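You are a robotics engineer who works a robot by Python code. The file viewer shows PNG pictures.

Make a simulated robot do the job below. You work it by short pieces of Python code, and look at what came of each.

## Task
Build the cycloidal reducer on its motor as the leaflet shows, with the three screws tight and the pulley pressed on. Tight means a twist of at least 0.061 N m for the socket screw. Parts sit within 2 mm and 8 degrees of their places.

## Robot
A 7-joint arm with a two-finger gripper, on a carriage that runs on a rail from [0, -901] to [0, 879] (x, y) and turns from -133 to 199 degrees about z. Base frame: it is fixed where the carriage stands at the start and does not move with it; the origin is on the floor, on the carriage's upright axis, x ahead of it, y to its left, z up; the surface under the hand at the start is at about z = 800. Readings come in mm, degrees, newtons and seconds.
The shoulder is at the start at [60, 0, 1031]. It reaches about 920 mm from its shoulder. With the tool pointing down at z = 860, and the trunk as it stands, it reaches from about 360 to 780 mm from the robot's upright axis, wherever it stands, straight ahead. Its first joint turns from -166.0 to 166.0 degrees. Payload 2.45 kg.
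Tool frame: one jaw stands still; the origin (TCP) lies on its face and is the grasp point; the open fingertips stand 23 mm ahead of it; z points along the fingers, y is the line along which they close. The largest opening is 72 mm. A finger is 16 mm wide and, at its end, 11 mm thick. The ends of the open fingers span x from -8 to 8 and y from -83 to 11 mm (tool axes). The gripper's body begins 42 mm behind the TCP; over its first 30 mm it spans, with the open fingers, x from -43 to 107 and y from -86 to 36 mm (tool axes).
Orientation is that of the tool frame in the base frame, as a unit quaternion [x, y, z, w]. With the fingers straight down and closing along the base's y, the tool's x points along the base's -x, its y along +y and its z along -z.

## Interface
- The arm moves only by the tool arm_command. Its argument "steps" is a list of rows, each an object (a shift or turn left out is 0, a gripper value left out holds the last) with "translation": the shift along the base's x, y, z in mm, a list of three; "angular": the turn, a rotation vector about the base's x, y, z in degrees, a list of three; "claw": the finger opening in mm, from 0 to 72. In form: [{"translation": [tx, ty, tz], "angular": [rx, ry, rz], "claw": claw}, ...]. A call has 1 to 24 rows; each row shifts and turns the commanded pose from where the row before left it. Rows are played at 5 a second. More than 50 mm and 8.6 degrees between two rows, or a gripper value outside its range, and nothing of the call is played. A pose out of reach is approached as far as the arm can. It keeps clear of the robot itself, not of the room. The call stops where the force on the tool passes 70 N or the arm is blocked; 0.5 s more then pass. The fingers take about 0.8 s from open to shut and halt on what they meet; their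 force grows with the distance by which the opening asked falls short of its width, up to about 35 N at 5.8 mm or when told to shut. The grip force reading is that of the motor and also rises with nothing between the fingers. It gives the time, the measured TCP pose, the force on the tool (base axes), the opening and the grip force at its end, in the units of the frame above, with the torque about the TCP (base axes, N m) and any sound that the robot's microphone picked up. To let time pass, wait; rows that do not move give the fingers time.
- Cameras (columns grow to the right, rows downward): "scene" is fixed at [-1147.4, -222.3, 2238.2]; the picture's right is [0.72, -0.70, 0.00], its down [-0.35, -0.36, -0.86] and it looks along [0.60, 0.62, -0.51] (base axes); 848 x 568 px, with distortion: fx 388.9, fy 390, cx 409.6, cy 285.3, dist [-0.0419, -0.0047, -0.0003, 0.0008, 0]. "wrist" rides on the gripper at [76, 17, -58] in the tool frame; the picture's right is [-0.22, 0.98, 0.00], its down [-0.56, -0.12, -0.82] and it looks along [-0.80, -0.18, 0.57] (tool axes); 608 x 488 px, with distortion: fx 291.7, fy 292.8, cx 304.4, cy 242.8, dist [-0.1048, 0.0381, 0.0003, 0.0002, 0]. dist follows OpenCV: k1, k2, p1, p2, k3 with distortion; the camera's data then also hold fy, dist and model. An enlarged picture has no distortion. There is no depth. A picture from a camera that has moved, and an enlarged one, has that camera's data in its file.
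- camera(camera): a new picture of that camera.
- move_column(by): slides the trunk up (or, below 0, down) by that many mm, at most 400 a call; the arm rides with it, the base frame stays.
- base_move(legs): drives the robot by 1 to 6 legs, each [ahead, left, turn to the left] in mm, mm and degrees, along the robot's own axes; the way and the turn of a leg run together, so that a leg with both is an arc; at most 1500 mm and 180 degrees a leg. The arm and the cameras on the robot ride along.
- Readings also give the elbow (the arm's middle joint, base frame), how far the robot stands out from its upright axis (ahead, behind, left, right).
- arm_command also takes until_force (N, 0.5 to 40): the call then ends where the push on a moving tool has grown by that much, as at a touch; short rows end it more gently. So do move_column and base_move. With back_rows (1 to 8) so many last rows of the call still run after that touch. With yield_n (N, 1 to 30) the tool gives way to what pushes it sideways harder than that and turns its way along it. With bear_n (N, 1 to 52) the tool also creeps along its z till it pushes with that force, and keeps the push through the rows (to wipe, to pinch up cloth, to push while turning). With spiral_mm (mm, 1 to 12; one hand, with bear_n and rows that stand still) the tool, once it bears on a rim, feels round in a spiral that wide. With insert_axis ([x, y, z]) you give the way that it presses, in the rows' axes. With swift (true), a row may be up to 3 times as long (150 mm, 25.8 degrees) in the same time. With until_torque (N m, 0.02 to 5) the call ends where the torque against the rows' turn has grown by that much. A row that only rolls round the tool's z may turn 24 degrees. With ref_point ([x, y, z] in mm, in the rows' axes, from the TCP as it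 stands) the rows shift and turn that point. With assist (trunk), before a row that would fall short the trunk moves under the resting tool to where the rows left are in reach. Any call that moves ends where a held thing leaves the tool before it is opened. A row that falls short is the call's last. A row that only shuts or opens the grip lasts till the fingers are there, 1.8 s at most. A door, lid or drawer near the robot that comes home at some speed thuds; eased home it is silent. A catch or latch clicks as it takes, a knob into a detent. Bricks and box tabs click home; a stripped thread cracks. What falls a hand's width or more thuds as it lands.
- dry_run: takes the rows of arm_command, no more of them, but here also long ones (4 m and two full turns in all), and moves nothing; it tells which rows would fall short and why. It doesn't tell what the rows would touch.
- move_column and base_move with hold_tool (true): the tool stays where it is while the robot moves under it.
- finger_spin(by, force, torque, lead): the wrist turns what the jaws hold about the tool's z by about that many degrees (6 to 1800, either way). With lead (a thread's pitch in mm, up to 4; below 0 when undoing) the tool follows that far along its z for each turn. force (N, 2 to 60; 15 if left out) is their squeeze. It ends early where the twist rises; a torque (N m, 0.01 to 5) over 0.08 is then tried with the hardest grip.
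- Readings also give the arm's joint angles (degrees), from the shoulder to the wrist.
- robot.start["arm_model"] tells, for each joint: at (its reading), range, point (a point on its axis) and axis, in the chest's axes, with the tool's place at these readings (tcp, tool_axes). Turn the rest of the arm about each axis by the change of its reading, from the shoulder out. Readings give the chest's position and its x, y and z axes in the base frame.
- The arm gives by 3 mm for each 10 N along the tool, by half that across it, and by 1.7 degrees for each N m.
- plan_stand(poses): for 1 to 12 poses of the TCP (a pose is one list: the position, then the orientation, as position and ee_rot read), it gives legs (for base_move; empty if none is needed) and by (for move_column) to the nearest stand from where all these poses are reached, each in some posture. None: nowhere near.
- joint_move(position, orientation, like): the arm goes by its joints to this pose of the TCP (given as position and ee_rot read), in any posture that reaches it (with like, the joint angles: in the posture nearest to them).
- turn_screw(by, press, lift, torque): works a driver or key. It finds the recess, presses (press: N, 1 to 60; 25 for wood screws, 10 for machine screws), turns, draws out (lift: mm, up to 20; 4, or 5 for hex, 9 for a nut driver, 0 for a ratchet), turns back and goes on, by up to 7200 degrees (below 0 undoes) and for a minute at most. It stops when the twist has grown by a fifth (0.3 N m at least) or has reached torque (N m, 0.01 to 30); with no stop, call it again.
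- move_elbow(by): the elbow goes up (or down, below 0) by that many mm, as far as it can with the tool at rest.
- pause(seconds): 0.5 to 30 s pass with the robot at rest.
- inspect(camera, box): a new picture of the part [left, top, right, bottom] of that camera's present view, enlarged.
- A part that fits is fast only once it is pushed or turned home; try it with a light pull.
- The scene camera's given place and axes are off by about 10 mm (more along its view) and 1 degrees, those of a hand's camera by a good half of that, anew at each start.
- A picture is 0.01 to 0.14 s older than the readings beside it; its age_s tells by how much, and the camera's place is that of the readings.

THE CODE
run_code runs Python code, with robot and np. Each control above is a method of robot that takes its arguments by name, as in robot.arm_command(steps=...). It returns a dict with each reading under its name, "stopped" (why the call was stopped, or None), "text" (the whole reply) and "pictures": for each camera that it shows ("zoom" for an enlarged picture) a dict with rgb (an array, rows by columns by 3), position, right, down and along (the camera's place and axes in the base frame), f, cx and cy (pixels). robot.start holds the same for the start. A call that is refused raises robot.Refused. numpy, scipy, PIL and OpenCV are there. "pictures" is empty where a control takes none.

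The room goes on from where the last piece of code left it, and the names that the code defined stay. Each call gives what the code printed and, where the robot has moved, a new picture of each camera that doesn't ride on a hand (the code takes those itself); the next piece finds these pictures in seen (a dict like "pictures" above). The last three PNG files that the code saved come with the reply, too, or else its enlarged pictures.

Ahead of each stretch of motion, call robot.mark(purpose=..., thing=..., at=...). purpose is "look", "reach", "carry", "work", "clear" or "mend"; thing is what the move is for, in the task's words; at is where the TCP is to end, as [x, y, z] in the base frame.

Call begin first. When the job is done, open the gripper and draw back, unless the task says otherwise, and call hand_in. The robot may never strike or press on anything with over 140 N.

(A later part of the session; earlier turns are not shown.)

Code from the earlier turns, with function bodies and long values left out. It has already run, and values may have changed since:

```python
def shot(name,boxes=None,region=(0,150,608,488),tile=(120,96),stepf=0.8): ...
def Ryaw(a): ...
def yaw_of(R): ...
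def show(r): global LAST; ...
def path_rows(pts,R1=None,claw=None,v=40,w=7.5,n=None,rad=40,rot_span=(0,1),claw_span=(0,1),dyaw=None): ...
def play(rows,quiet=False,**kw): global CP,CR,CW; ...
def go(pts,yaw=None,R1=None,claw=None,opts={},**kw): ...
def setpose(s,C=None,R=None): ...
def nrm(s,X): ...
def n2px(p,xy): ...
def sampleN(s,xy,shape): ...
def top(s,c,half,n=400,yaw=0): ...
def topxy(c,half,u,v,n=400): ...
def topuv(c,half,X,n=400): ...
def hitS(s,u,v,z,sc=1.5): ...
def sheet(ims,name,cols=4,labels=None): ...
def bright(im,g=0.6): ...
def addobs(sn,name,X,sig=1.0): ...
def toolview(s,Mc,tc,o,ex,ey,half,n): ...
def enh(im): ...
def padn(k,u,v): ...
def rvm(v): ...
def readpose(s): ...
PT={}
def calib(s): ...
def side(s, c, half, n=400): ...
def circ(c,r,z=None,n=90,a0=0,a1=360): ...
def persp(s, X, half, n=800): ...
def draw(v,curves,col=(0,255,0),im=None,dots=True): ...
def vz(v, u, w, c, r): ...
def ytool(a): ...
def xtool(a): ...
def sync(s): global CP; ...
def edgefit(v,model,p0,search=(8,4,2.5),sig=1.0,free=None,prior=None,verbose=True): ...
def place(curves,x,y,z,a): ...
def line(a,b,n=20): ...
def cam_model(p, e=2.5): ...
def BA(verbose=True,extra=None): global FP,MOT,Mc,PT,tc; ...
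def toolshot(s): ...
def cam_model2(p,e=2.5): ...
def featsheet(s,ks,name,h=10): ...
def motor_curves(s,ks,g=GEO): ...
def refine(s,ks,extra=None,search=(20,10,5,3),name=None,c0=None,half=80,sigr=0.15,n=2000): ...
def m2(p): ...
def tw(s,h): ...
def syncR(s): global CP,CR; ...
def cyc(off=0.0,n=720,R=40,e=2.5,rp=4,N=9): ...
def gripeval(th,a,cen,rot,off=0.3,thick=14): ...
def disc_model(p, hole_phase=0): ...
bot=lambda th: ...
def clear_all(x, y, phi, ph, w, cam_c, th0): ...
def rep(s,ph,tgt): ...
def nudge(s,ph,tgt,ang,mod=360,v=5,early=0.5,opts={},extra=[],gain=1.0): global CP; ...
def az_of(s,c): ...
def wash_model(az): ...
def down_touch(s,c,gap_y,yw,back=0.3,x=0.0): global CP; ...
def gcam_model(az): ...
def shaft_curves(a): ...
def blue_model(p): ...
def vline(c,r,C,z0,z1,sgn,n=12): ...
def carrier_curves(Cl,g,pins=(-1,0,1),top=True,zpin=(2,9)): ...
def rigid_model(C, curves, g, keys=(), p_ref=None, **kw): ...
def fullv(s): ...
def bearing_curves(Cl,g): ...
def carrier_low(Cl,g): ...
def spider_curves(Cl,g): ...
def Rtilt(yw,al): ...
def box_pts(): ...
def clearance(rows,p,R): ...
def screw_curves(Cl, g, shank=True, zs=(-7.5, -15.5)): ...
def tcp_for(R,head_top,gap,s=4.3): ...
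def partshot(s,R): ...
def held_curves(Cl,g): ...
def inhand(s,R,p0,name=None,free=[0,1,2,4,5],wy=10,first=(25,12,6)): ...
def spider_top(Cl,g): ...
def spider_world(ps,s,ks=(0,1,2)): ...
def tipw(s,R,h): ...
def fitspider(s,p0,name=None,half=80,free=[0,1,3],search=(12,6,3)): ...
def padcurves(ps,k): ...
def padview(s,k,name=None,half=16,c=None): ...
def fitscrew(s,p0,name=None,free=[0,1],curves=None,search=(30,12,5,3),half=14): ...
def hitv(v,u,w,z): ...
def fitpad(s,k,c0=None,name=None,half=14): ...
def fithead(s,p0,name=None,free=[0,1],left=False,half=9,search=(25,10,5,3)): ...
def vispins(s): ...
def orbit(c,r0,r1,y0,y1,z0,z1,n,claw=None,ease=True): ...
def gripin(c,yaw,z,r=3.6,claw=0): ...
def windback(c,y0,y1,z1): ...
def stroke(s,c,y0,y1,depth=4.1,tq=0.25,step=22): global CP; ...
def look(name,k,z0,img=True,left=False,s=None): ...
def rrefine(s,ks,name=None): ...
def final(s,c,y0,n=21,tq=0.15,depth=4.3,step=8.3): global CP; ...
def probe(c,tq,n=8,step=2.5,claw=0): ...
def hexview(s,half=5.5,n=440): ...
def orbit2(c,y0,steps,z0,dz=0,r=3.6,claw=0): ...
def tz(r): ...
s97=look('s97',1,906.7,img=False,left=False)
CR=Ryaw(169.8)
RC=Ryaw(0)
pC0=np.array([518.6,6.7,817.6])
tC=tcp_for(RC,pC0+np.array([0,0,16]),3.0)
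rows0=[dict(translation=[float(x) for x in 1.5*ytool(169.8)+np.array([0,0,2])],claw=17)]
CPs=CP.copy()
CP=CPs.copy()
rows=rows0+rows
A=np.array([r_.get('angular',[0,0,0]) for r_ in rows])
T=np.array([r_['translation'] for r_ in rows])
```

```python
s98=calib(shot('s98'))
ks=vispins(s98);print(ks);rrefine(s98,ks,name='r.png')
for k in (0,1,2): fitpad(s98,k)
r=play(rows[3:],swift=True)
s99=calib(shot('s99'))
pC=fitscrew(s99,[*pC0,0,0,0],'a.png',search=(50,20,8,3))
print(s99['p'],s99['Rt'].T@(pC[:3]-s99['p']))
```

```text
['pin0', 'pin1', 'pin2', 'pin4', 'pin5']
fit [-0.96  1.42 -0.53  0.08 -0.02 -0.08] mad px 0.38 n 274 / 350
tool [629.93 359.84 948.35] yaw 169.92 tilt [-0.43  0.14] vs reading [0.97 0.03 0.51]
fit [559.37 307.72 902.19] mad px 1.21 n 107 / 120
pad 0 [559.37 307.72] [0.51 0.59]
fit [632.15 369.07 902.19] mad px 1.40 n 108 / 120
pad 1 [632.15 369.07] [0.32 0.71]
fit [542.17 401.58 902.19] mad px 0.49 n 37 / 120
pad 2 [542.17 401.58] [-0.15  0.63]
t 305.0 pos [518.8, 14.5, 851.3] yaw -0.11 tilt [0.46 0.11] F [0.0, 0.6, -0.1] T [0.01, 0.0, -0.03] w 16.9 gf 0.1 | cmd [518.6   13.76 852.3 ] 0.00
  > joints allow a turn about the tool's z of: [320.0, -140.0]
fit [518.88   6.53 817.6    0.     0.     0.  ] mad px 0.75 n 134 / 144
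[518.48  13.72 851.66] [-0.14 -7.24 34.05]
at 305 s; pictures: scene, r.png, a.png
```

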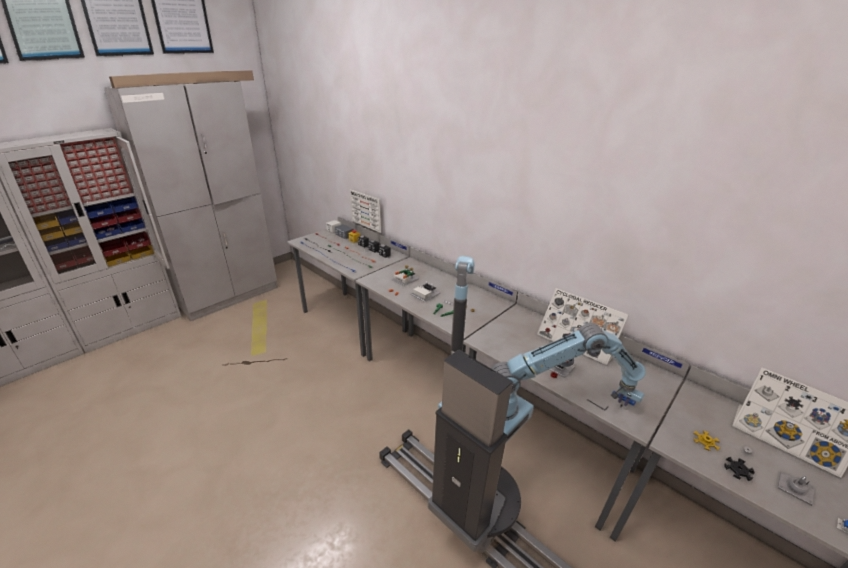

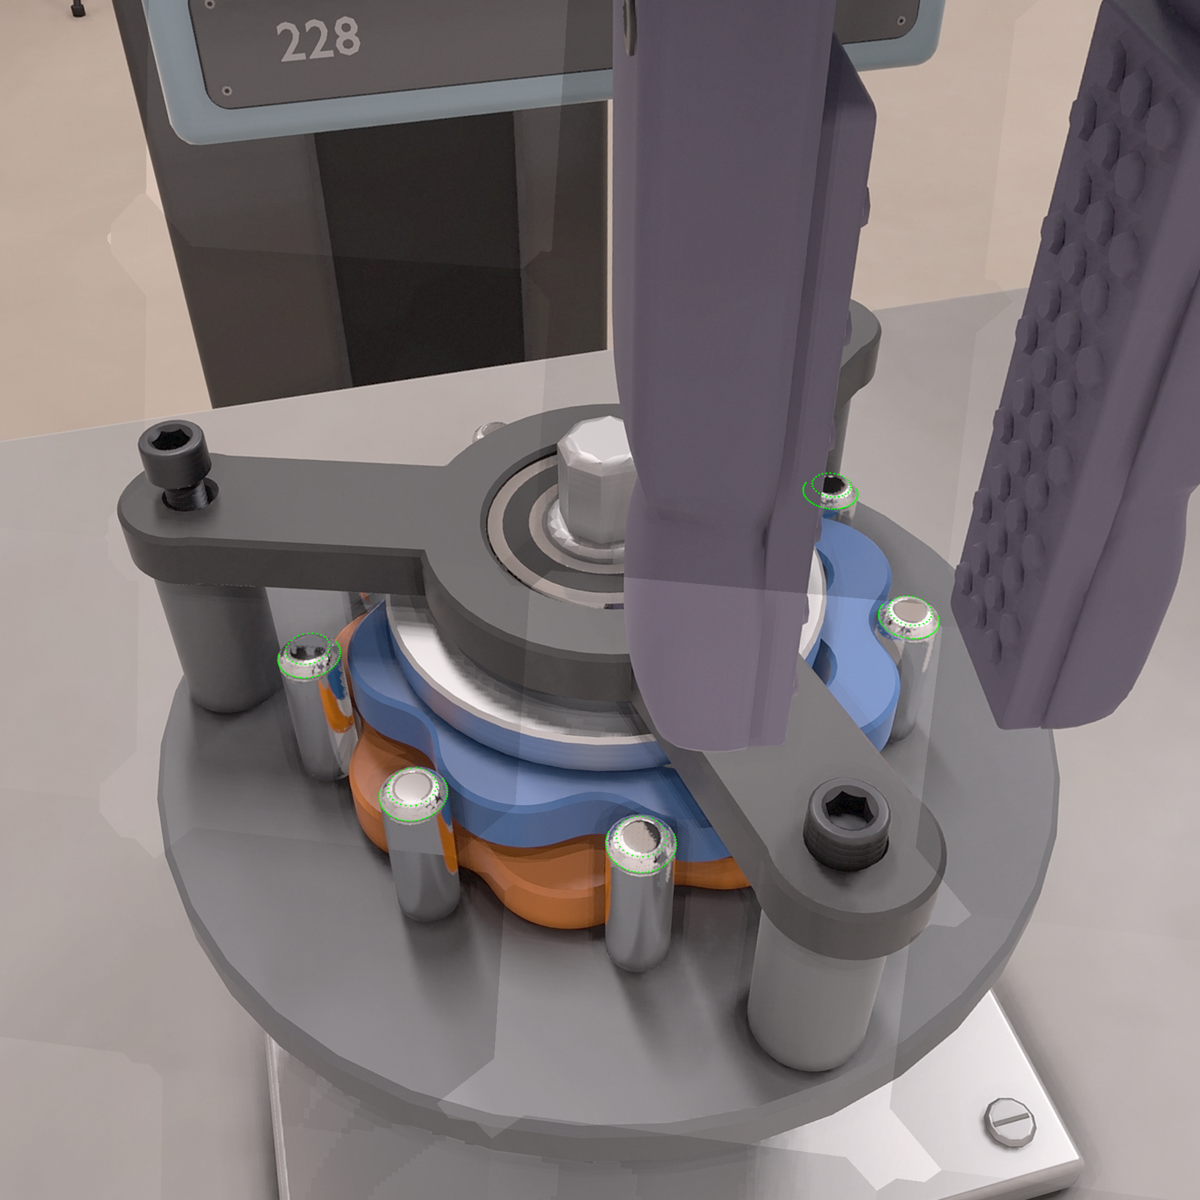

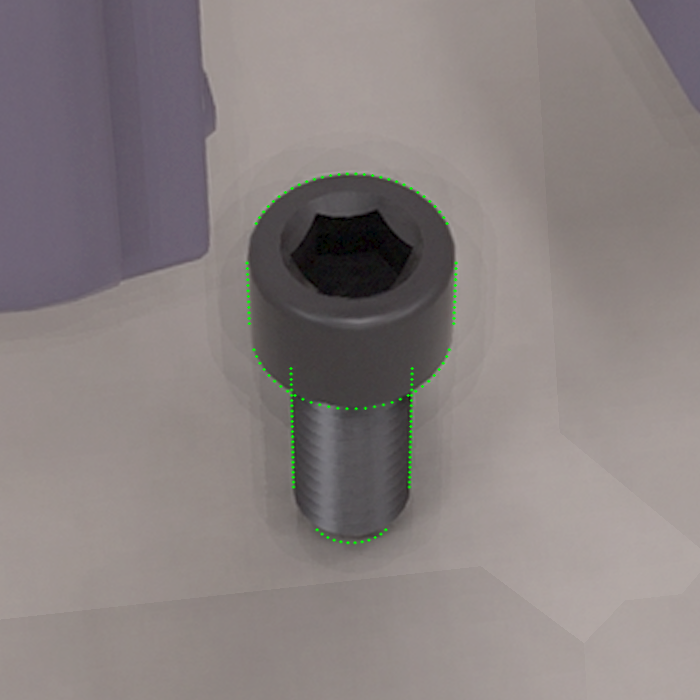

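```python
CP=s99['p'].copy()
d=s99['Rt']@(np.array([-0.14,-7.24,34.05])-np.array([0,-6.2,19.0]))
r=go([CP+d*np.array([1,1,0.5]),CP+d],v=5,rad=4)
s100=calib(shot('s100'))
pC2=fitscrew(s100,pC,None,search=(60,25,10,5,3),curves=held_curves)
pC3=fitscrew(s100,pC2,'a.png',free=[0,1,2],search=(5,3),curves=held_curves)
print(s100['p'],'tool',s100['Rt'].T@(pC2[:3]-s100['p']),s100['Rt'].T@(pC3[:3]-s100['p']))
```

```text
t 306.6 pos [520.3, 14.7, 836.4] yaw -0.11 tilt [0.46 0.11] F [0.1, -0.1, -0.1] T [0.0, -0.04, -0.02] w 16.9 gf 0.1 | cmd [518.74  12.7  836.61] 0.00
  > joints allow a turn about the tool's z of: [320.0, -150.0]
fit [518.72   7.13 817.6    0.     0.     0.  ] mad px 0.59 n 125 / 138
fit [519.91   6.65 816.35   0.     0.     0.  ] mad px 0.38 n 129 / 138
[519.86  14.39 836.93] tool [ 1.27 -7.29 19.31] [ 0.09 -7.77 20.57]
at 307 s; pictures: scene, a.png
```

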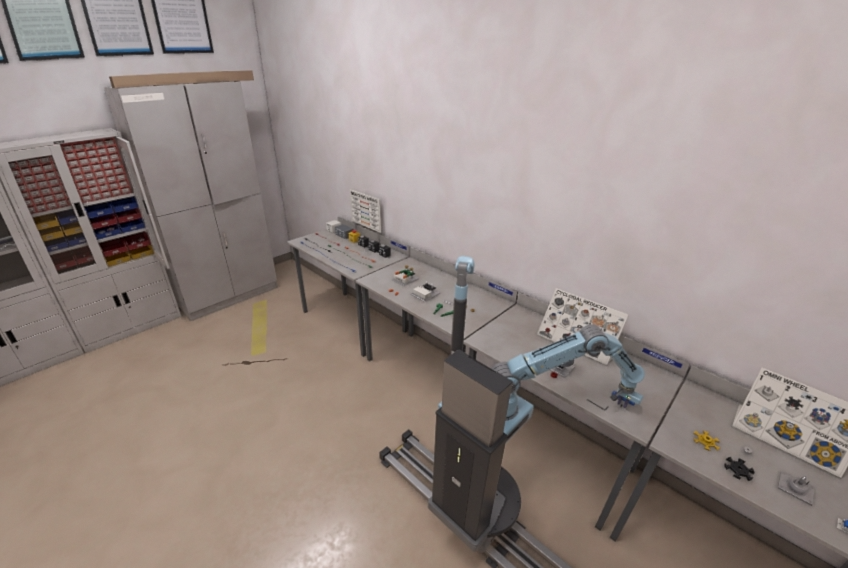

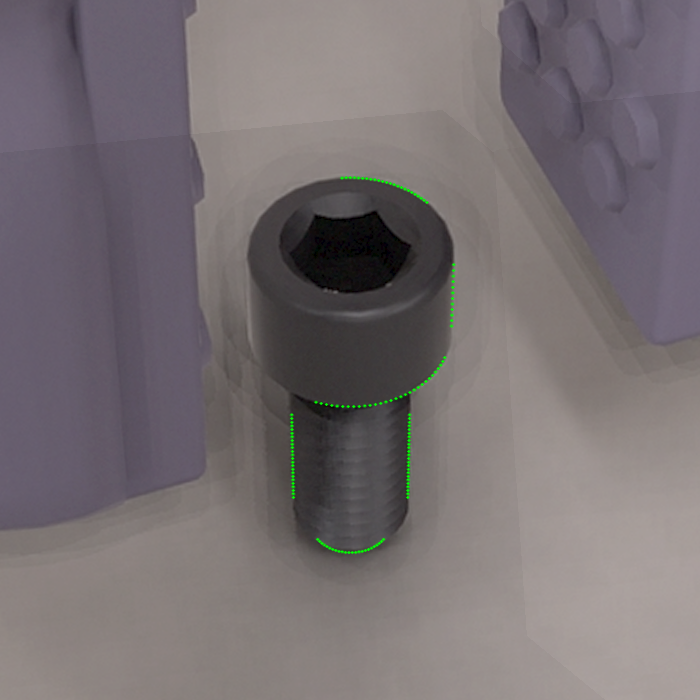

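```python
CP=s100['p'].copy()
d=s100['Rt']@np.array([0.5,-2.6,0.9])
r=play([dict(translation=[float(x) for x in d*0.6]),dict(translation=[float(x) for x in d*0.4]),dict(),dict(claw=0),dict(claw=0)])
s101=calib(shot('s101'))
RSC=s101['Rt'].copy()
h0=np.r_[RSC@np.array([0.3,-3.5,19.0]),0,0,0]
hC=inhand(s101,RSC,h0,name='h.png')
print(hC)
```

```text
t 308.2 pos [518.9, 10.6, 835.4] yaw 0.34 tilt [0.34 0.12] F [0.4, 0.4, 0.0] T [0.02, 0.0, 0.01] w 7.8 gf 34.7 | cmd [519.36  11.79 836.03] 0.00
  > mean force: [-0.31, -0.2, 0.03]
  > joints allow a turn about the tool's z of: [320.0, -150.0]
fit [  5.99  -5.98 -25.48   0.     1.18  -0.06] mad px 0.67 n 71 / 138
tool [-5.78 -6.05 25.51] w/2 3.9
[  5.99  -5.98 -25.48   0.     1.18  -0.06]
at 308 s; pictures: scene, h.png
```

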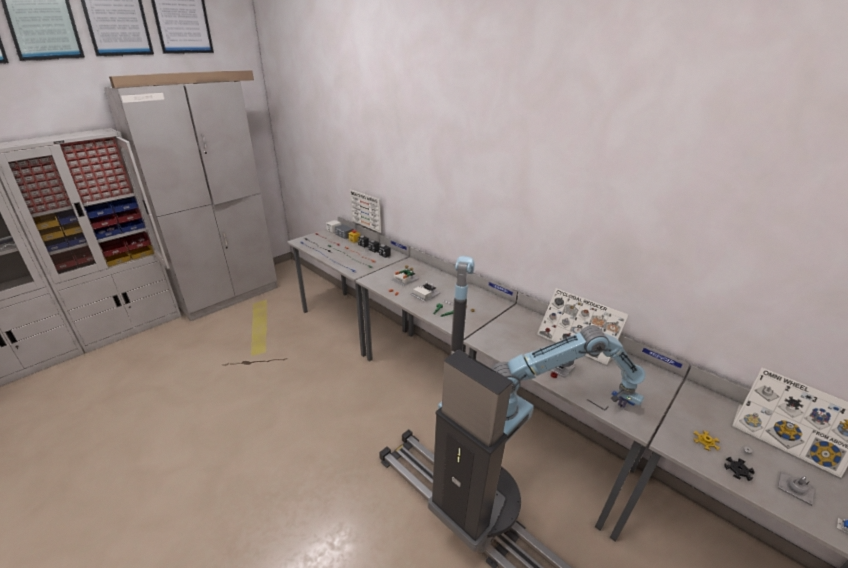

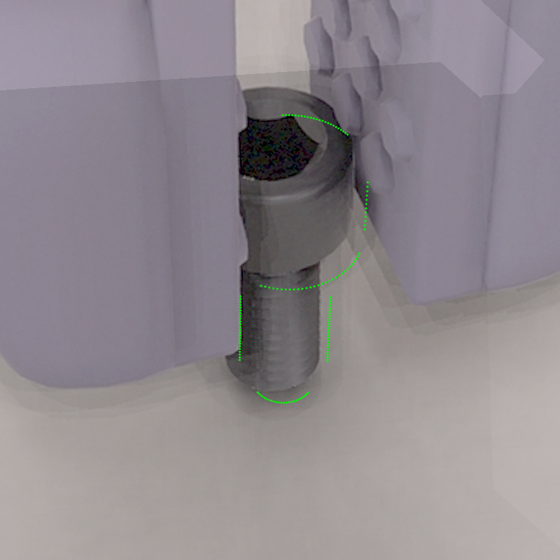

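```python
h0=np.r_[RSC@np.array([-0.9,-3.4,18.2]),0,0,0]
hC=inhand(s101,RSC,h0,name='h.png',first=(12,6,3))
print(hC)
RI=Ryaw(160)
off=tipw(dict(p=np.zeros(3),Rt=RI),RSC,hC);print(off)
c2=PT['post2'][:2]
tg=np.array([c2[0],c2[1]+0.4,908.5])-off;print(tg)
p0=CP.copy()
rows=path_rows([p0+np.array([0,0,45]),np.array([510,250,965]),np.array([tg[0],tg[1],968]),tg],R1=RI,v=32,w=13,rad=25,rot_span=(0.08,0.85))
A=np.array([r_.get('angular',[0,0,0]) for r_ in rows]);T=np.array([r_['translation'] for r_ in rows])
print(len(rows),A.sum(0),A[:,2].round(0),CP+T.sum(0),np.linalg.norm(T,axis=1).round(0))
print(clearance(rows,CP,CR)); print((CP+np.cumsum(T,0)).round(0))
print(robot.dry_run(steps=rows)['text'])
```

```text
fit [  1.67  -3.55 -18.98   0.    -0.64  -0.47] mad px 0.27 n 103 / 138
tool [-1.53 -3.59 18.98] w/2 3.9
[  1.67  -3.55 -18.98   0.    -0.64  -0.47]
[ -0.15   4.11 -35.98]
[542.47 397.24 944.48]
19 [  0.   0. 160.] [ 0.  0.  6. 13. 13. 13. 13. 13. 13. 13. 13. 13. 13. 13. 13.  4.  0.  0.
  0.] [542.47 397.23 944.48] [ 6. 17. 27. 27. 28. 28. 28. 28. 28. 28. 28. 27. 27. 28. 28. 28. 27. 16.
  5.]
[245.9, 245.9, 231.4, 201.2, 173.9, 151.7, 135.3, 124.1, 107.3, 86.0, 60.0, 40.2, 31.7, 32.2, 26.3, 29.0, 28.5, 16.0, 10.5]
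[[519.  12. 842.]
 [519.  12. 858.]
 [519.  23. 882.]
 [518.  48. 894.]
 [517.  74. 903.]
 [516.  99. 912.]
 [515. 125. 921.]
 [514. 151. 930.]
 [513. 177. 939.]
 [512. 203. 948.]
 [511. 229. 958.]
 [512. 256. 964.]
 [517. 283. 966.]
 [523. 310. 966.]
 [529. 336. 967.]
 [535. 363. 967.]
 [541. 389. 964.]
 [542. 397. 950.]
 [542. 397. 944.]]
every row is in reach
at 308 s; pictures: scene, h.png
```

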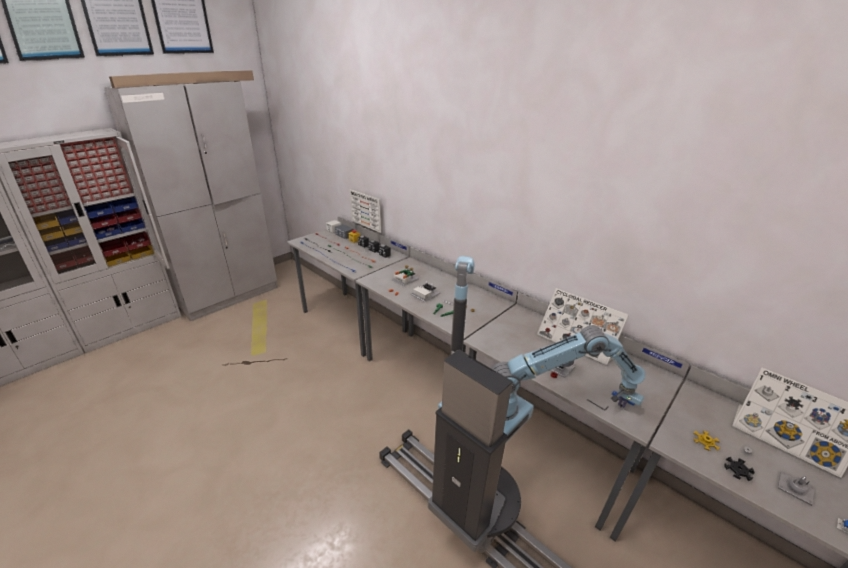

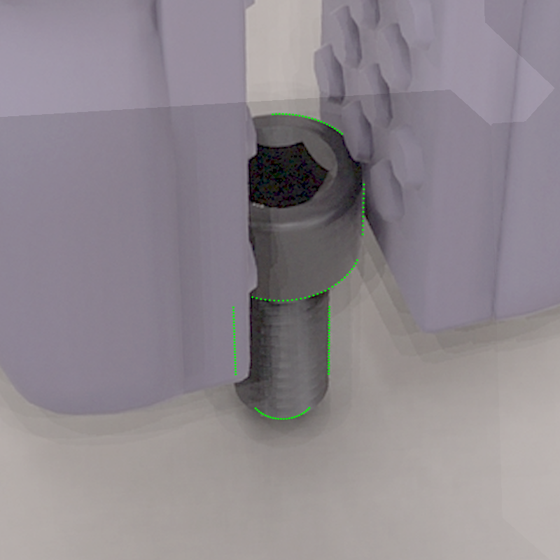

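```python
robot.mark(purpose='carry',thing='screw',at=[542.5,397.2,930])
r=play(rows,swift=True)
s102=calib(shot('s102'))
ks=vispins(s102);print(ks);rrefine(s102,ks,name='r.png')
hC=inhand(s102,RSC,hC,name='h.png',first=(8,5,3))
t=tipw(s102,RSC,hC);print(t,t-PT['post2'])
q2=fitpad(s102,2,name='a.png')
```

```text
t 312.5 pos [542.6, 398.6, 946.0] yaw 160.19 tilt [-0.53  0.32] F [0.3, 0.2, -0.3] T [-0.01, 0.0, -0.01] w 7.8 gf 35.0 | cmd [542.47 397.23 944.48] 160.00
  > joints allow a turn about the tool's z of: [360.0, -40.0]
['pin5', 'pin7']
fit [-0.7   0.86  0.1   0.05  0.02 -0.08] mad px 0.43 n 128 / 140
tool [541.72 397.7  946.08] yaw 160.33 tilt [-0.51  0.32] vs reading [ 0.62 -0.85 -0.15]
fit [  1.43  -3.46 -18.72   0.    -0.52  -0.1 ] mad px 0.27 n 111 / 138
tool [-1.29 -3.5  18.73] w/2 3.9
[541.51 401.77 910.38] [-0.81  0.82 16.33]
fit [542.16 401.67 902.19] mad px 1.56 n 103 / 120
pad 2 [542.16 401.67] [-0.16  0.72]
at 312 s; pictures: scene, r.png, h.png, a.png
```

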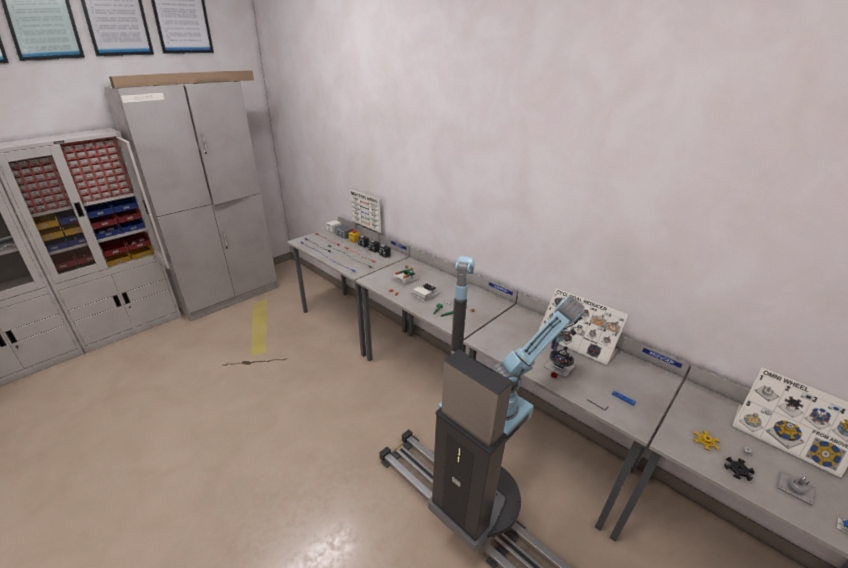

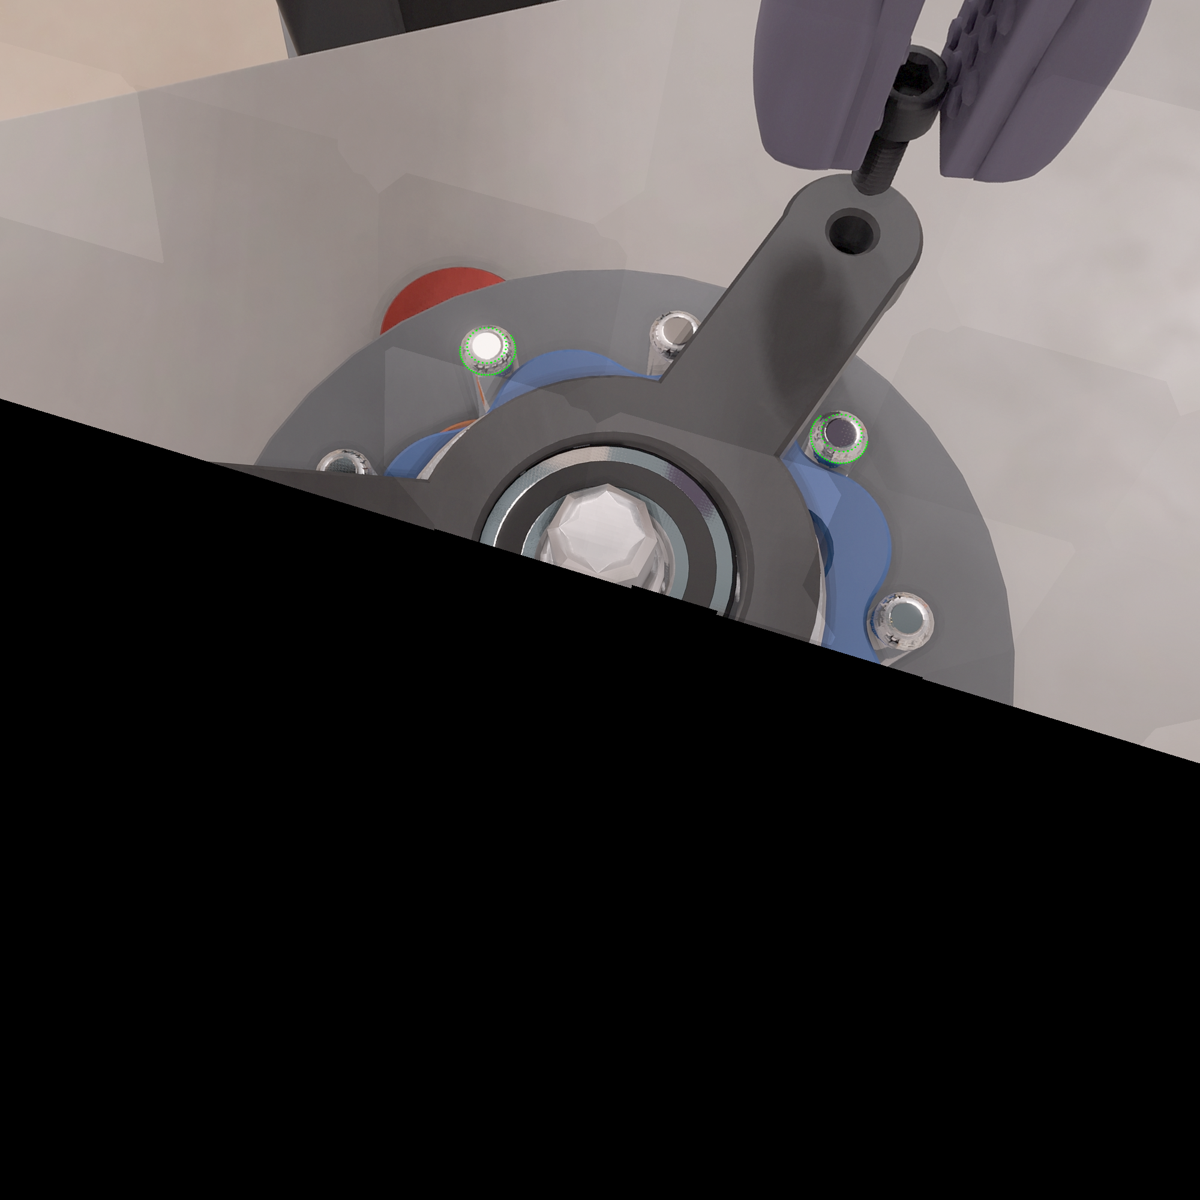

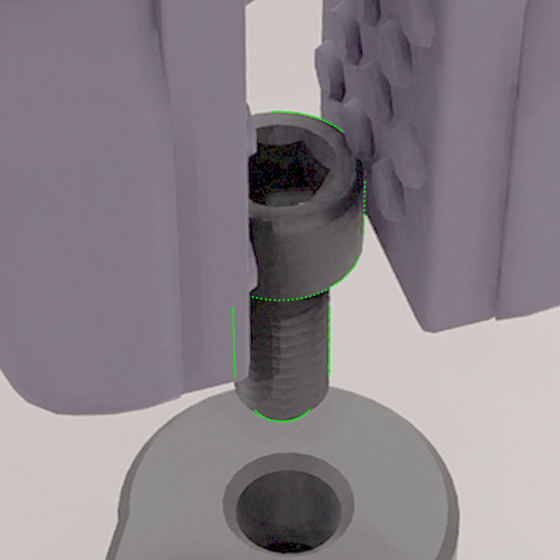

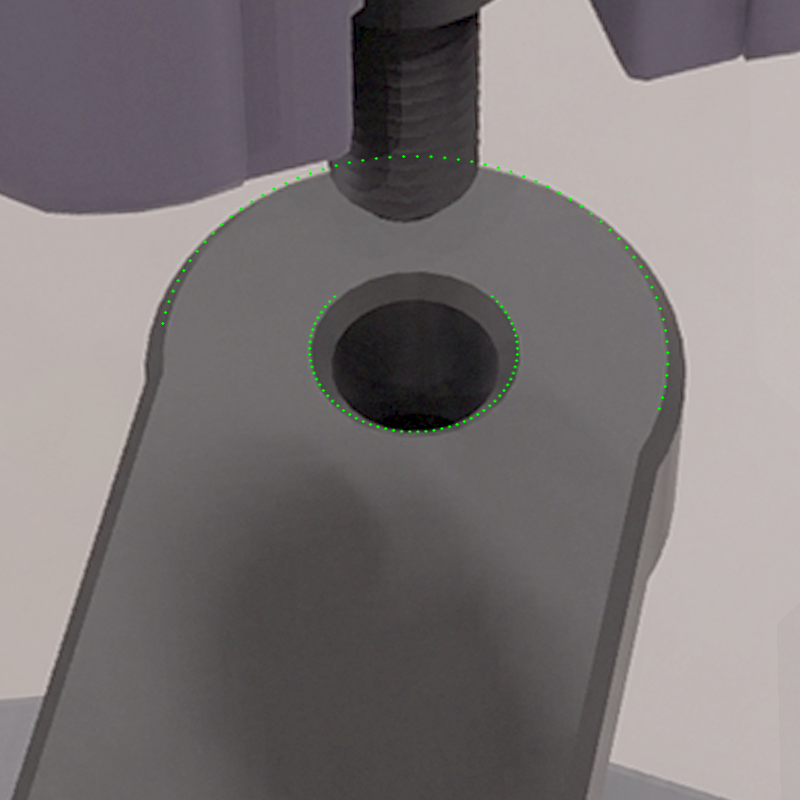

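```python
CP=s102['p'].copy()
r=go([CP+np.array([0.6,-0.35,-2]),CP+np.array([0.6,-0.35,-6.3])],v=2.5,opts=dict(until_force=4))
s103=calib(shot('s103'))
rrefine(s103,['pin4','pin5','pin7'])
t=tipw(s103,RSC,hC);print(t,t-PT['post2'])
q2=fitpad(s103,2,name='a.png')
```

```text
t 313.8 pos [542.4, 396.3, 938.4] yaw 160.19 tilt [-0.64  0.34] F [0.2, -0.7, -0.6] T [0.02, -0.01, 0.02] w 7.8 gf 35.1 | cmd [542.32 397.35 939.78] 160.00
  > joints allow a turn about the tool's z of: [360.0, -40.0]
fit [-1.57  0.22  0.13  0.09 -0.04 -0.13] mad px 0.40 n 184 / 210
tool [542.43 396.61 938.68] yaw 160.32 tilt [-0.63  0.26] vs reading [ 1.52 -0.22 -0.17]
[542.14 400.65 902.97] [-0.18 -0.3   8.92]
fit [542.3  401.64 902.19] mad px 1.11 n 90 / 120
pad 2 [542.3  401.64] [-0.02  0.69]
at 314 s; pictures: scene, a.png
```

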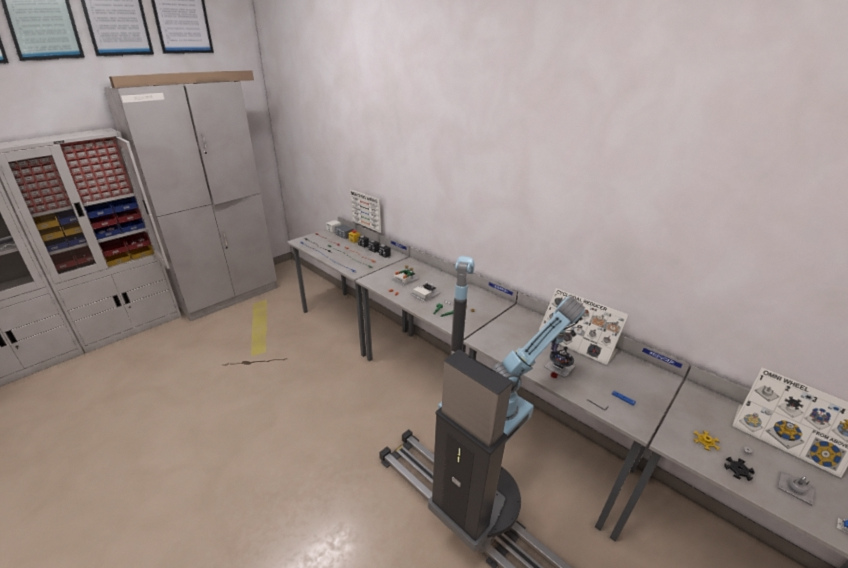

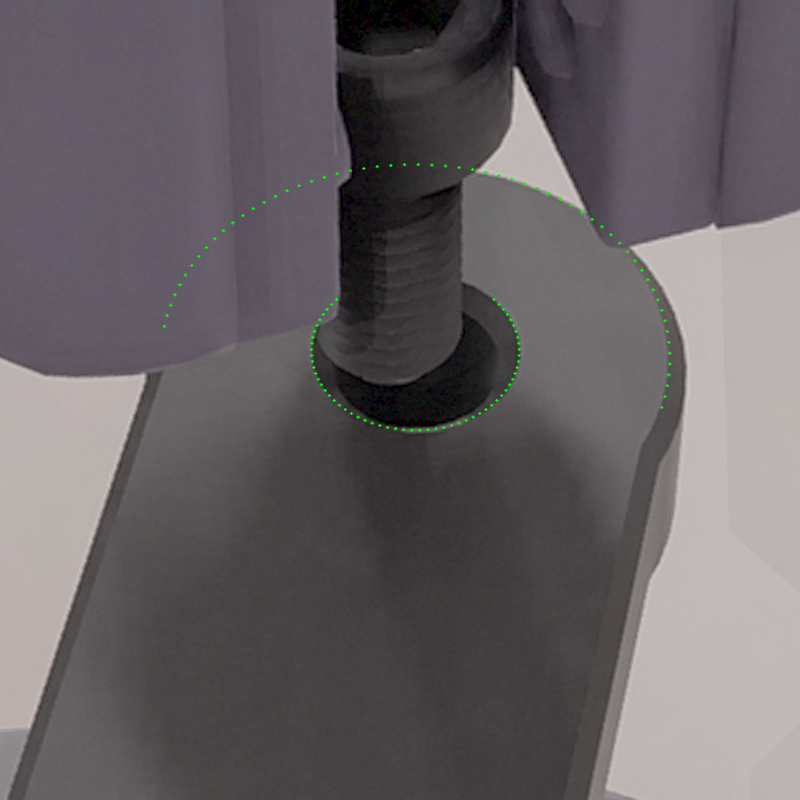

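```python
CP=s103['p'].copy()
r=go([CP+np.array([0.15,0.7,-0.6]),CP+np.array([0.15,0.7,-11])],v=2.0,rad=0.8,opts=dict(until_force=6))
s104=look('s104',2,911.0,img=False)
t=tipw(s104,RSC,hC);print(t,t-PT['post2'])
```

```text
t 315.9 pos [542.8, 396.7, 930.3] yaw 160.19 tilt [-0.64  0.34] F [0.7, -0.5, -0.5] T [0.01, -0.01, -0.03] w 7.8 gf 34.5 | cmd [542.8 396.7 930.3] 160.00
STOPPED: stopped in row 8: the force on the tool changed by as much as was asked; the commanded pose now lies on the row's line, as far along as the tool got
  > joints allow a turn about the tool's z of: [360.0, -40.0]
  > stopped in row 8: the force on the tool changed by as much as was asked; the commanded pose now lies on the row's line, as far along as the tool got
['pin4', 'pin5', 'pin7']
fit [-1.39  0.02 -0.89  0.02 -0.04 -0.11] mad px 0.43 n 176 / 210
tool [542.39 397.28 929.58] yaw 160.35 tilt [-0.6   0.36] vs reading [ 1.35 -0.07 -0.6 ]
fit [542.3 400.9 911. ] mad px 0.67 n 86 / 112
fit [542.3  400.91 910.99] mad px 0.80 n 86 / 112
head top z 910.99 miss [-0.03 -0.04] in tool [-1.08 -3.39 18.62]
[542.13 401.38 893.88] [-0.2   0.43 -0.17]
at 316 s; pictures: scene, h.png
```

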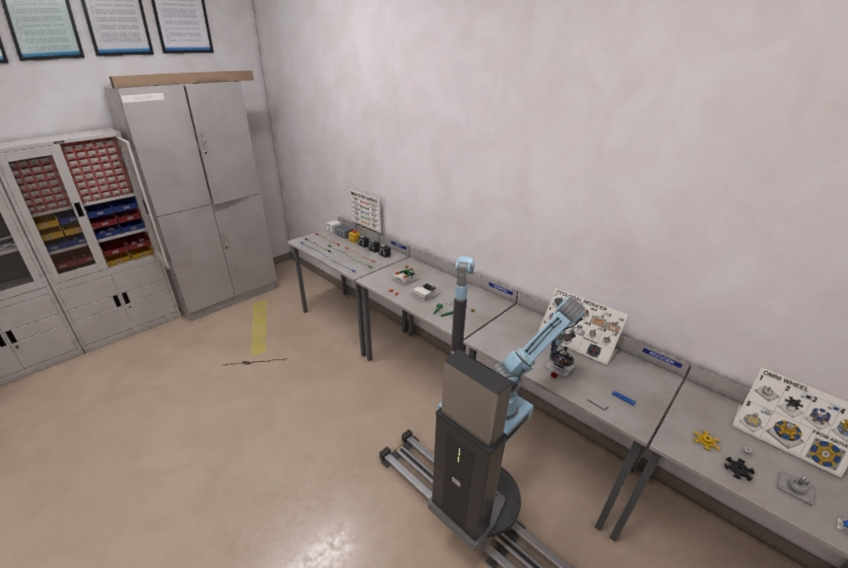

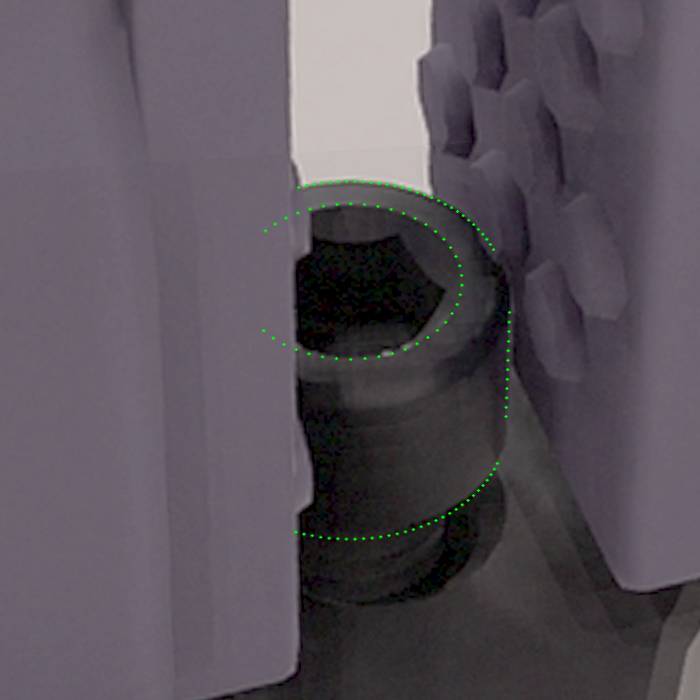

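```python
robot.mark(purpose='work',thing='screw',at=[542.6,397.4,925.5])
Y0,Y1=160,-175
def spin_here(c,dyaw,tq=0.25,step=22):
    n=int(np.ceil(abs(dyaw)/step)); rows=[]; c3=np.array([c[0],c[1],0]); q=CP-c3
    for i in range(n):
        a=np.radians(dyaw/n); M=np.array([[np.cos(a),-np.sin(a),0],[np.sin(a),np.cos(a),0],[0,0,1]])
        q2=M@q+np.array([0,0,0.8*dyaw/n/360]); rows.append(dict(translation=[float(x) for x in q2-q],angular=[0,0,dyaw/n],claw=0)); q=q2
    return play(rows,swift=True,until_torque=tq)
def stroke(s,c,y0,y1,depth=4.1,tq=0.25,step=22):
    global CP
    CP=s['p'].copy()
    z0=s['head'][2]+23-depth
    n=int(np.ceil(abs(y1-y0)/step)); g=gripin(c,y0,z0)
    rows=[dict(translation=g[0]['translation'],claw=11),dict(claw=0)]+orbit(c,3.6,3.6,y0,y1,z0,z0-0.8*(y0-y1)/360,n,claw=0)
    return play(rows,swift=True,until_torque=tq)
def look(name,k,z0,img=True,left=False,s=None,ks=None):
    s=calib(shot(name)) if s is None else calib(s)
    ks=ks or vispins(s); print(ks)
    rrefine(s,ks,name='r.png' if img else None)
    c=PT['post%d'%k][:2]
    Cc=s['p']+s['Rt']@np.array([76,17,-58.])
    p=fithead(s,[*c,z0],None,free=[0,1],left=left)
    d=p[:3]-Cc; t=((c-Cc[:2])@d[:2])/(d[:2]@d[:2]); X=Cc+t*d
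    p=fithead(s,X,'h.png',free=[0,1],left=left,search=(6,3))
    s['head']=np.array([*c,X[2]]); s['miss']=np.linalg.norm(X[:2]-c)
    print('head top z %.2f'%X[2],'miss',np.round(X[:2]-c,2),'in tool',s['Rt'].T@(s['head']-s['p']))
    return s
CP=s104['p'].copy(); zh=910.99; SC=[s104]
r=spin_here(c2,Y1-Y0); zh-=0.8*335/360
if not r['stopped']:
    r=windback(c2,Y1,Y0,zh+23-3.6)
    s=look('sc1',2,zh,img=False,left=True,ks=['pin4','pin5','pin7']); SC.append(s)
print(zh)
```

```text
t 319.4 pos [544.5, 398.7, 927.8] yaw -174.96 tilt [-0.34 -0.02] F [-0.2, 5.2, -4.6] T [0.11, 0.01, 0.0] w 7.8 gf 34.6 | cmd [543.93 397.65 928.84] -175.00
  > joints allow a turn about the tool's z of: [130.0, -360.0]
t 323.5 pos [540.7, 393.0, 932.1] yaw 160.55 tilt [-0.66  0.23] F [0.4, -0.1, 0.4] T [0.02, -0.01, 0.0] w 15.6 gf 0.1 | cmd [539.72 393.81 929.65] 160.00
  > joints allow a turn about the tool's z of: [360.0, -40.0]
['pin4', 'pin5', 'pin7']
fit [-0.38  0.22 -1.15  0.04 -0.05  0.01] mad px 0.41 n 190 / 210
tool [539.58 393.15 931.62] yaw 160.57 tilt [-0.74  0.21] vs reading [ 0.42 -0.19 -0.34]
fit [542.34 401.02 910.25] mad px 1.11 n 102 / 124
fit [542.37 401.   910.28] mad px 1.11 n 98 / 124
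head top z 910.28 miss [0.04 0.06] in tool [ 0.27 -8.29 21.34]
910.2455555555556
at 324 s; pictures: scene, h.png
```

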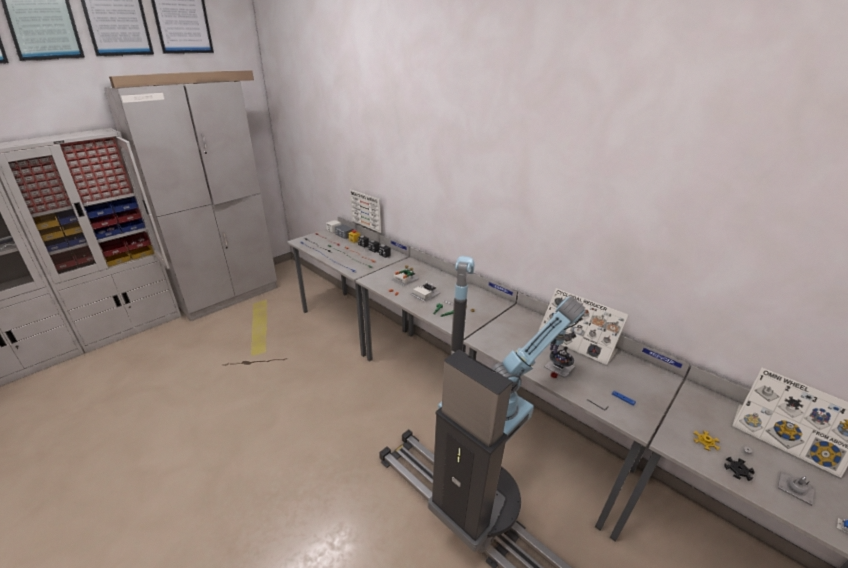

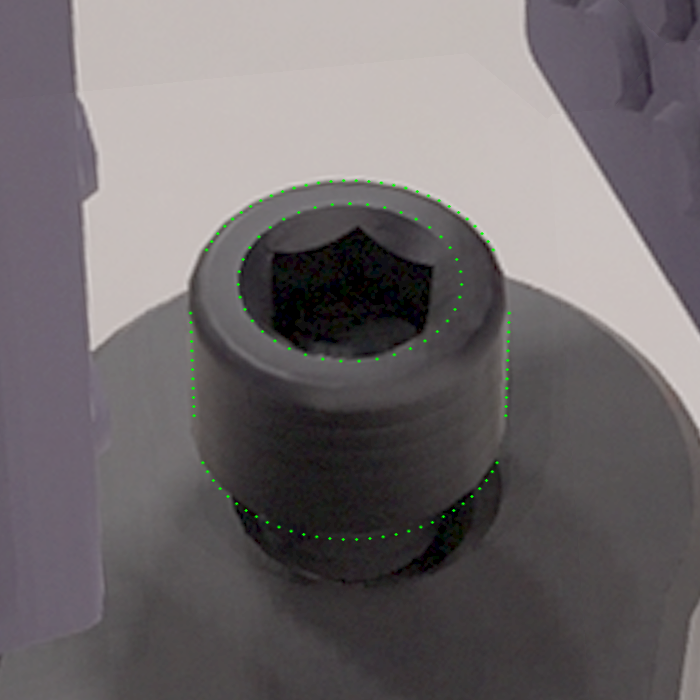

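```python
def rundown(k,c,S,n,ks,zh):
    for i in range(n):
        s=S[-1]
        if abs(s['head'][2]-zh)>0.35 or s['miss']>0.3: print('check failed',s['head'][2],zh); break
        r=stroke(s,c,Y0,Y1); zh=s['head'][2]-0.8*(Y0-Y1)/360
        if r['stopped'] or r['width']<6: break
        r=windback(c,Y1,Y0,zh+23-3.6)
        if r['stopped']: break
        S.append(look('x',k,zh,img=False,left=True,ks=ks))
    return zh
zh=rundown(2,c2,SC,4,['pin4','pin5','pin7'],zh)
print(zh)
```

```text
t 327.7 pos [542.7, 397.3, 929.2] yaw -175.07 tilt [-0.46 -0.02] F [-1.5, 1.6, 4.9] T [0.04, 0.0, -0.02] w 7.4 gf 35.1 | cmd [542.63 397.36 928.43] -175.00
  > joints allow a turn about the tool's z of: [130.0, -360.0]
t 331.8 pos [541.0, 392.9, 928.9] yaw 160.43 tilt [-0.19  0.26] F [1.0, -0.2, -0.6] T [-0.02, 0.01, 0.03] w 16.1 gf 0.1 | cmd [539.72 393.81 928.93] 160.00
  > joints allow a turn about the tool's z of: [360.0, -40.0]
['pin4', 'pin5', 'pin7']
fit [-0.74 -0.85 -0.46 -0.01 -0.07 -0.1 ] mad px 0.38 n 185 / 210
tool [540.71 393.09 929.04] yaw 160.52 tilt [-0.29  0.26] vs reading [ 0.73 -0.52  0.51]
fit [542.28 401.01 909.53] mad px 1.30 n 105 / 124
fit [542.34 400.97 909.59] mad px 1.42 n 107 / 124
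head top z 909.59 miss [0.01 0.02] in tool [-0.98 -7.9  19.47]
t 336.1 pos [542.6, 397.5, 928.6] yaw -174.96 tilt [-0.33 -0.24] F [3.3, -2.5, -0.5] T [-0.03, -0.05, 0.02] w 8.0 gf 34.8 | cmd [542.63 397.36 927.75] -175.00
  > joints allow a turn about the tool's z of: [130.0, -360.0]
t 340.2 pos [538.9, 393.8, 929.2] yaw 160.55 tilt [-0.66  0.23] F [0.8, -0.6, -0.7] T [-0.03, 0.0, 0.0] w 15.8 gf 0.1 | cmd [539.72 393.81 928.25] 160.00
  > joints allow a turn about the tool's z of: [360.0, -40.0]
['pin4', 'pin5', 'pin7']
fit [-1.15  1.03 -0.22  0.04 -0.06  0.06] mad px 0.47 n 179 / 210
tool [538.86 393.22 930.54] yaw 160.45 tilt [-0.68  0.17] vs reading [ 1.23 -0.96  0.24]
fit [542.41 400.95 908.85] mad px 1.16 n 100 / 124
fit [542.36 401.   908.78] mad px 1.06 n 100 / 124
head top z 908.78 miss [0.03 0.04] in tool [ 0.93 -8.47 21.74]
t 344.4 pos [542.6, 397.8, 927.0] yaw -175.18 tilt [-0.44 -0.36] F [-1.5, -4.6, 4.4] T [-0.05, 0.09, -0.01] w 8.0 gf 34.9 | cmd [542.63 397.36 926.93] -175.00
  > joints allow a turn about the tool's z of: [130.0, -360.0]
t 348.5 pos [540.0, 394.7, 927.8] yaw 160.42 tilt [-0.64  0.34] F [0.0, 0.5, -0.1] T [-0.02, 0.01, 0.01] w 15.6 gf 0.0 | cmd [539.72 393.81 927.43] 160.00
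  > joints allow a turn about the tool's z of: [360.0, -40.0]
['pin4', 'pin5', 'pin7']
fit [-0.56  0.99  0.79 -0.02 -0.07 -0.03] mad px 0.35 n 178 / 210
tool [539.17 394.   927.21] yaw 160.39 tilt [-0.65  0.32] vs reading [ 0.59 -1.02 -0.73]
fit [542.29 400.97 908.03] mad px 1.37 n 108 / 124
fit [542.32 400.94 908.07] mad px 1.46 n 110 / 124
head top z 908.07 miss [0. 0.] in tool [ 0.88 -7.57 19.14]
t 353.3 pos [542.4, 398.6, 927.1] yaw -175.18 tilt [-0.45 -0.13] F [-2.5, -1.8, 0.8] T [-0.06, 0.12, 0.02] w 7.9 gf 34.9 | cmd [542.63 397.36 926.23] -175.00
  > joints allow a turn about the tool's z of: [130.0, -360.0]
t 357.4 pos [541.2, 394.8, 926.6] yaw 160.66 tilt [-0.36 -0.06] F [0.1, -0.1, 0.9] T [-0.03, 0.0, 0.0] w 15.8 gf 0.1 | cmd [539.72 393.81 926.73] 160.00
  > joints allow a turn about the tool's z of: [360.0, -40.0]
['pin4', 'pin5', 'pin7']
fit [-0.44 -0.87 -0.33 -0.07 -0.06  0.09] mad px 0.36 n 186 / 210
tool [540.47 394.17 927.26] yaw 160.52 tilt [-0.45  0.04] vs reading [ 0.54 -0.42  0.41]
fit [542.24 400.98 907.33] mad px 1.48 n 88 / 124
fit [542.3  400.92 907.41] mad px 1.46 n 84 / 124
head top z 907.41 miss [-0.01 -0.02] in tool [-0.36 -7.04 19.84]
907.3265348139645
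at 357 s; pictures: scene, h.png
```

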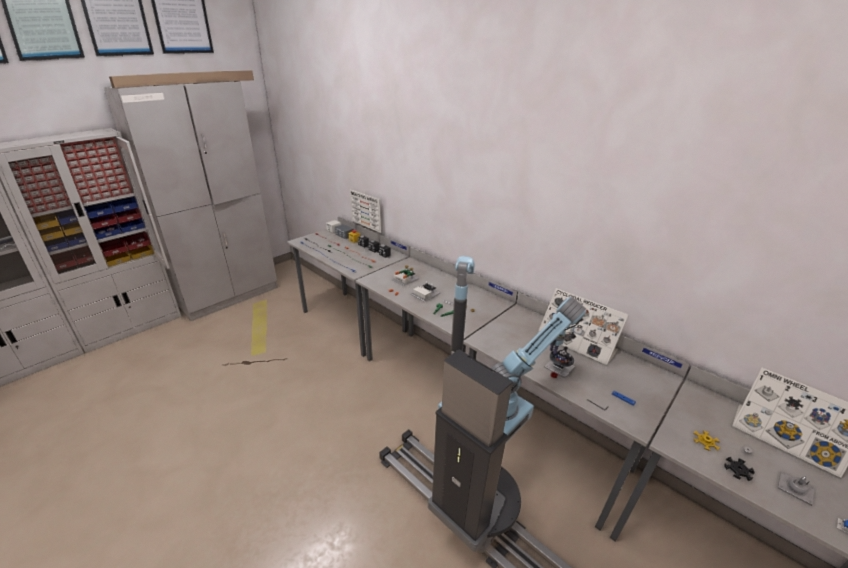

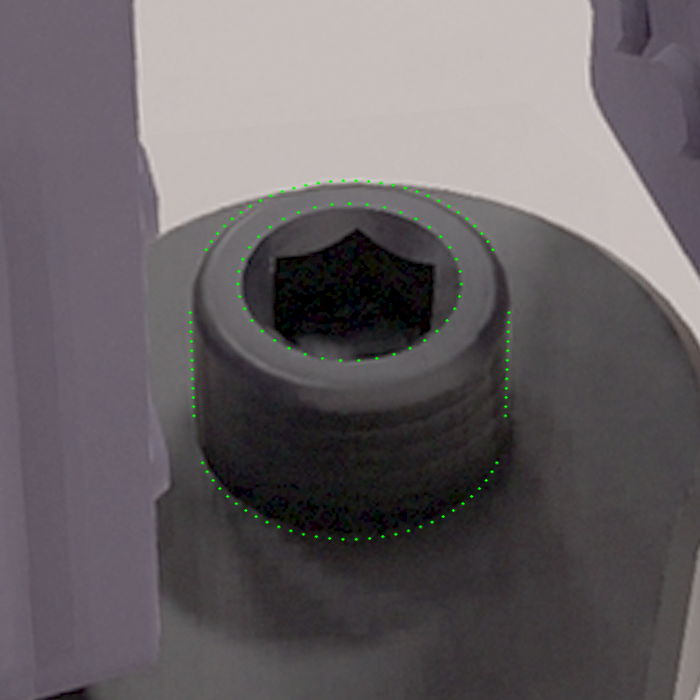

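```python
s=SC[-1]; s['head'][2]=907.33
r=stroke(s,c2,Y0,Y1,depth=4.2)
s105=look('s105',2,906.7,img=False)
L=[SC[-1],s105]
sheet([hexview(s) for s in L],'a.png',cols=4,labels=['yaw %.0f z %.2f'%(yaw_of(s['Rt']),s['head'][2]) for i,s in enumerate(L)])
```

```text
t 362.0 pos [541.1, 397.9, 926.2] yaw -175.18 tilt [-0.57 -0.14] F [-0.2, 0.0, -0.5] T [-0.03, -0.01, -0.04] w 7.9 gf 34.9 | cmd [542.63 397.36 925.39] -175.00
  > joints allow a turn about the tool's z of: [130.0, -360.0]
['pin0', 'pin5']
fit [-1.65  0.31  0.11 -0.03 -0.01 -0.12] mad px 0.33 n 131 / 140
tool [541.53 397.48 926.51] yaw -175.11 tilt [-0.47 -0.02] vs reading [ 1.58 -0.41 -0.08]
fit [542.11 401.   906.7 ] mad px 1.01 n 91 / 112
fit [542.35 400.98 906.91] mad px 0.99 n 84 / 112
head top z 906.91 miss [0.   0.01] in tool [ 1.25 -3.38 19.59]
at 362 s; pictures: scene, h.png, a.png
```

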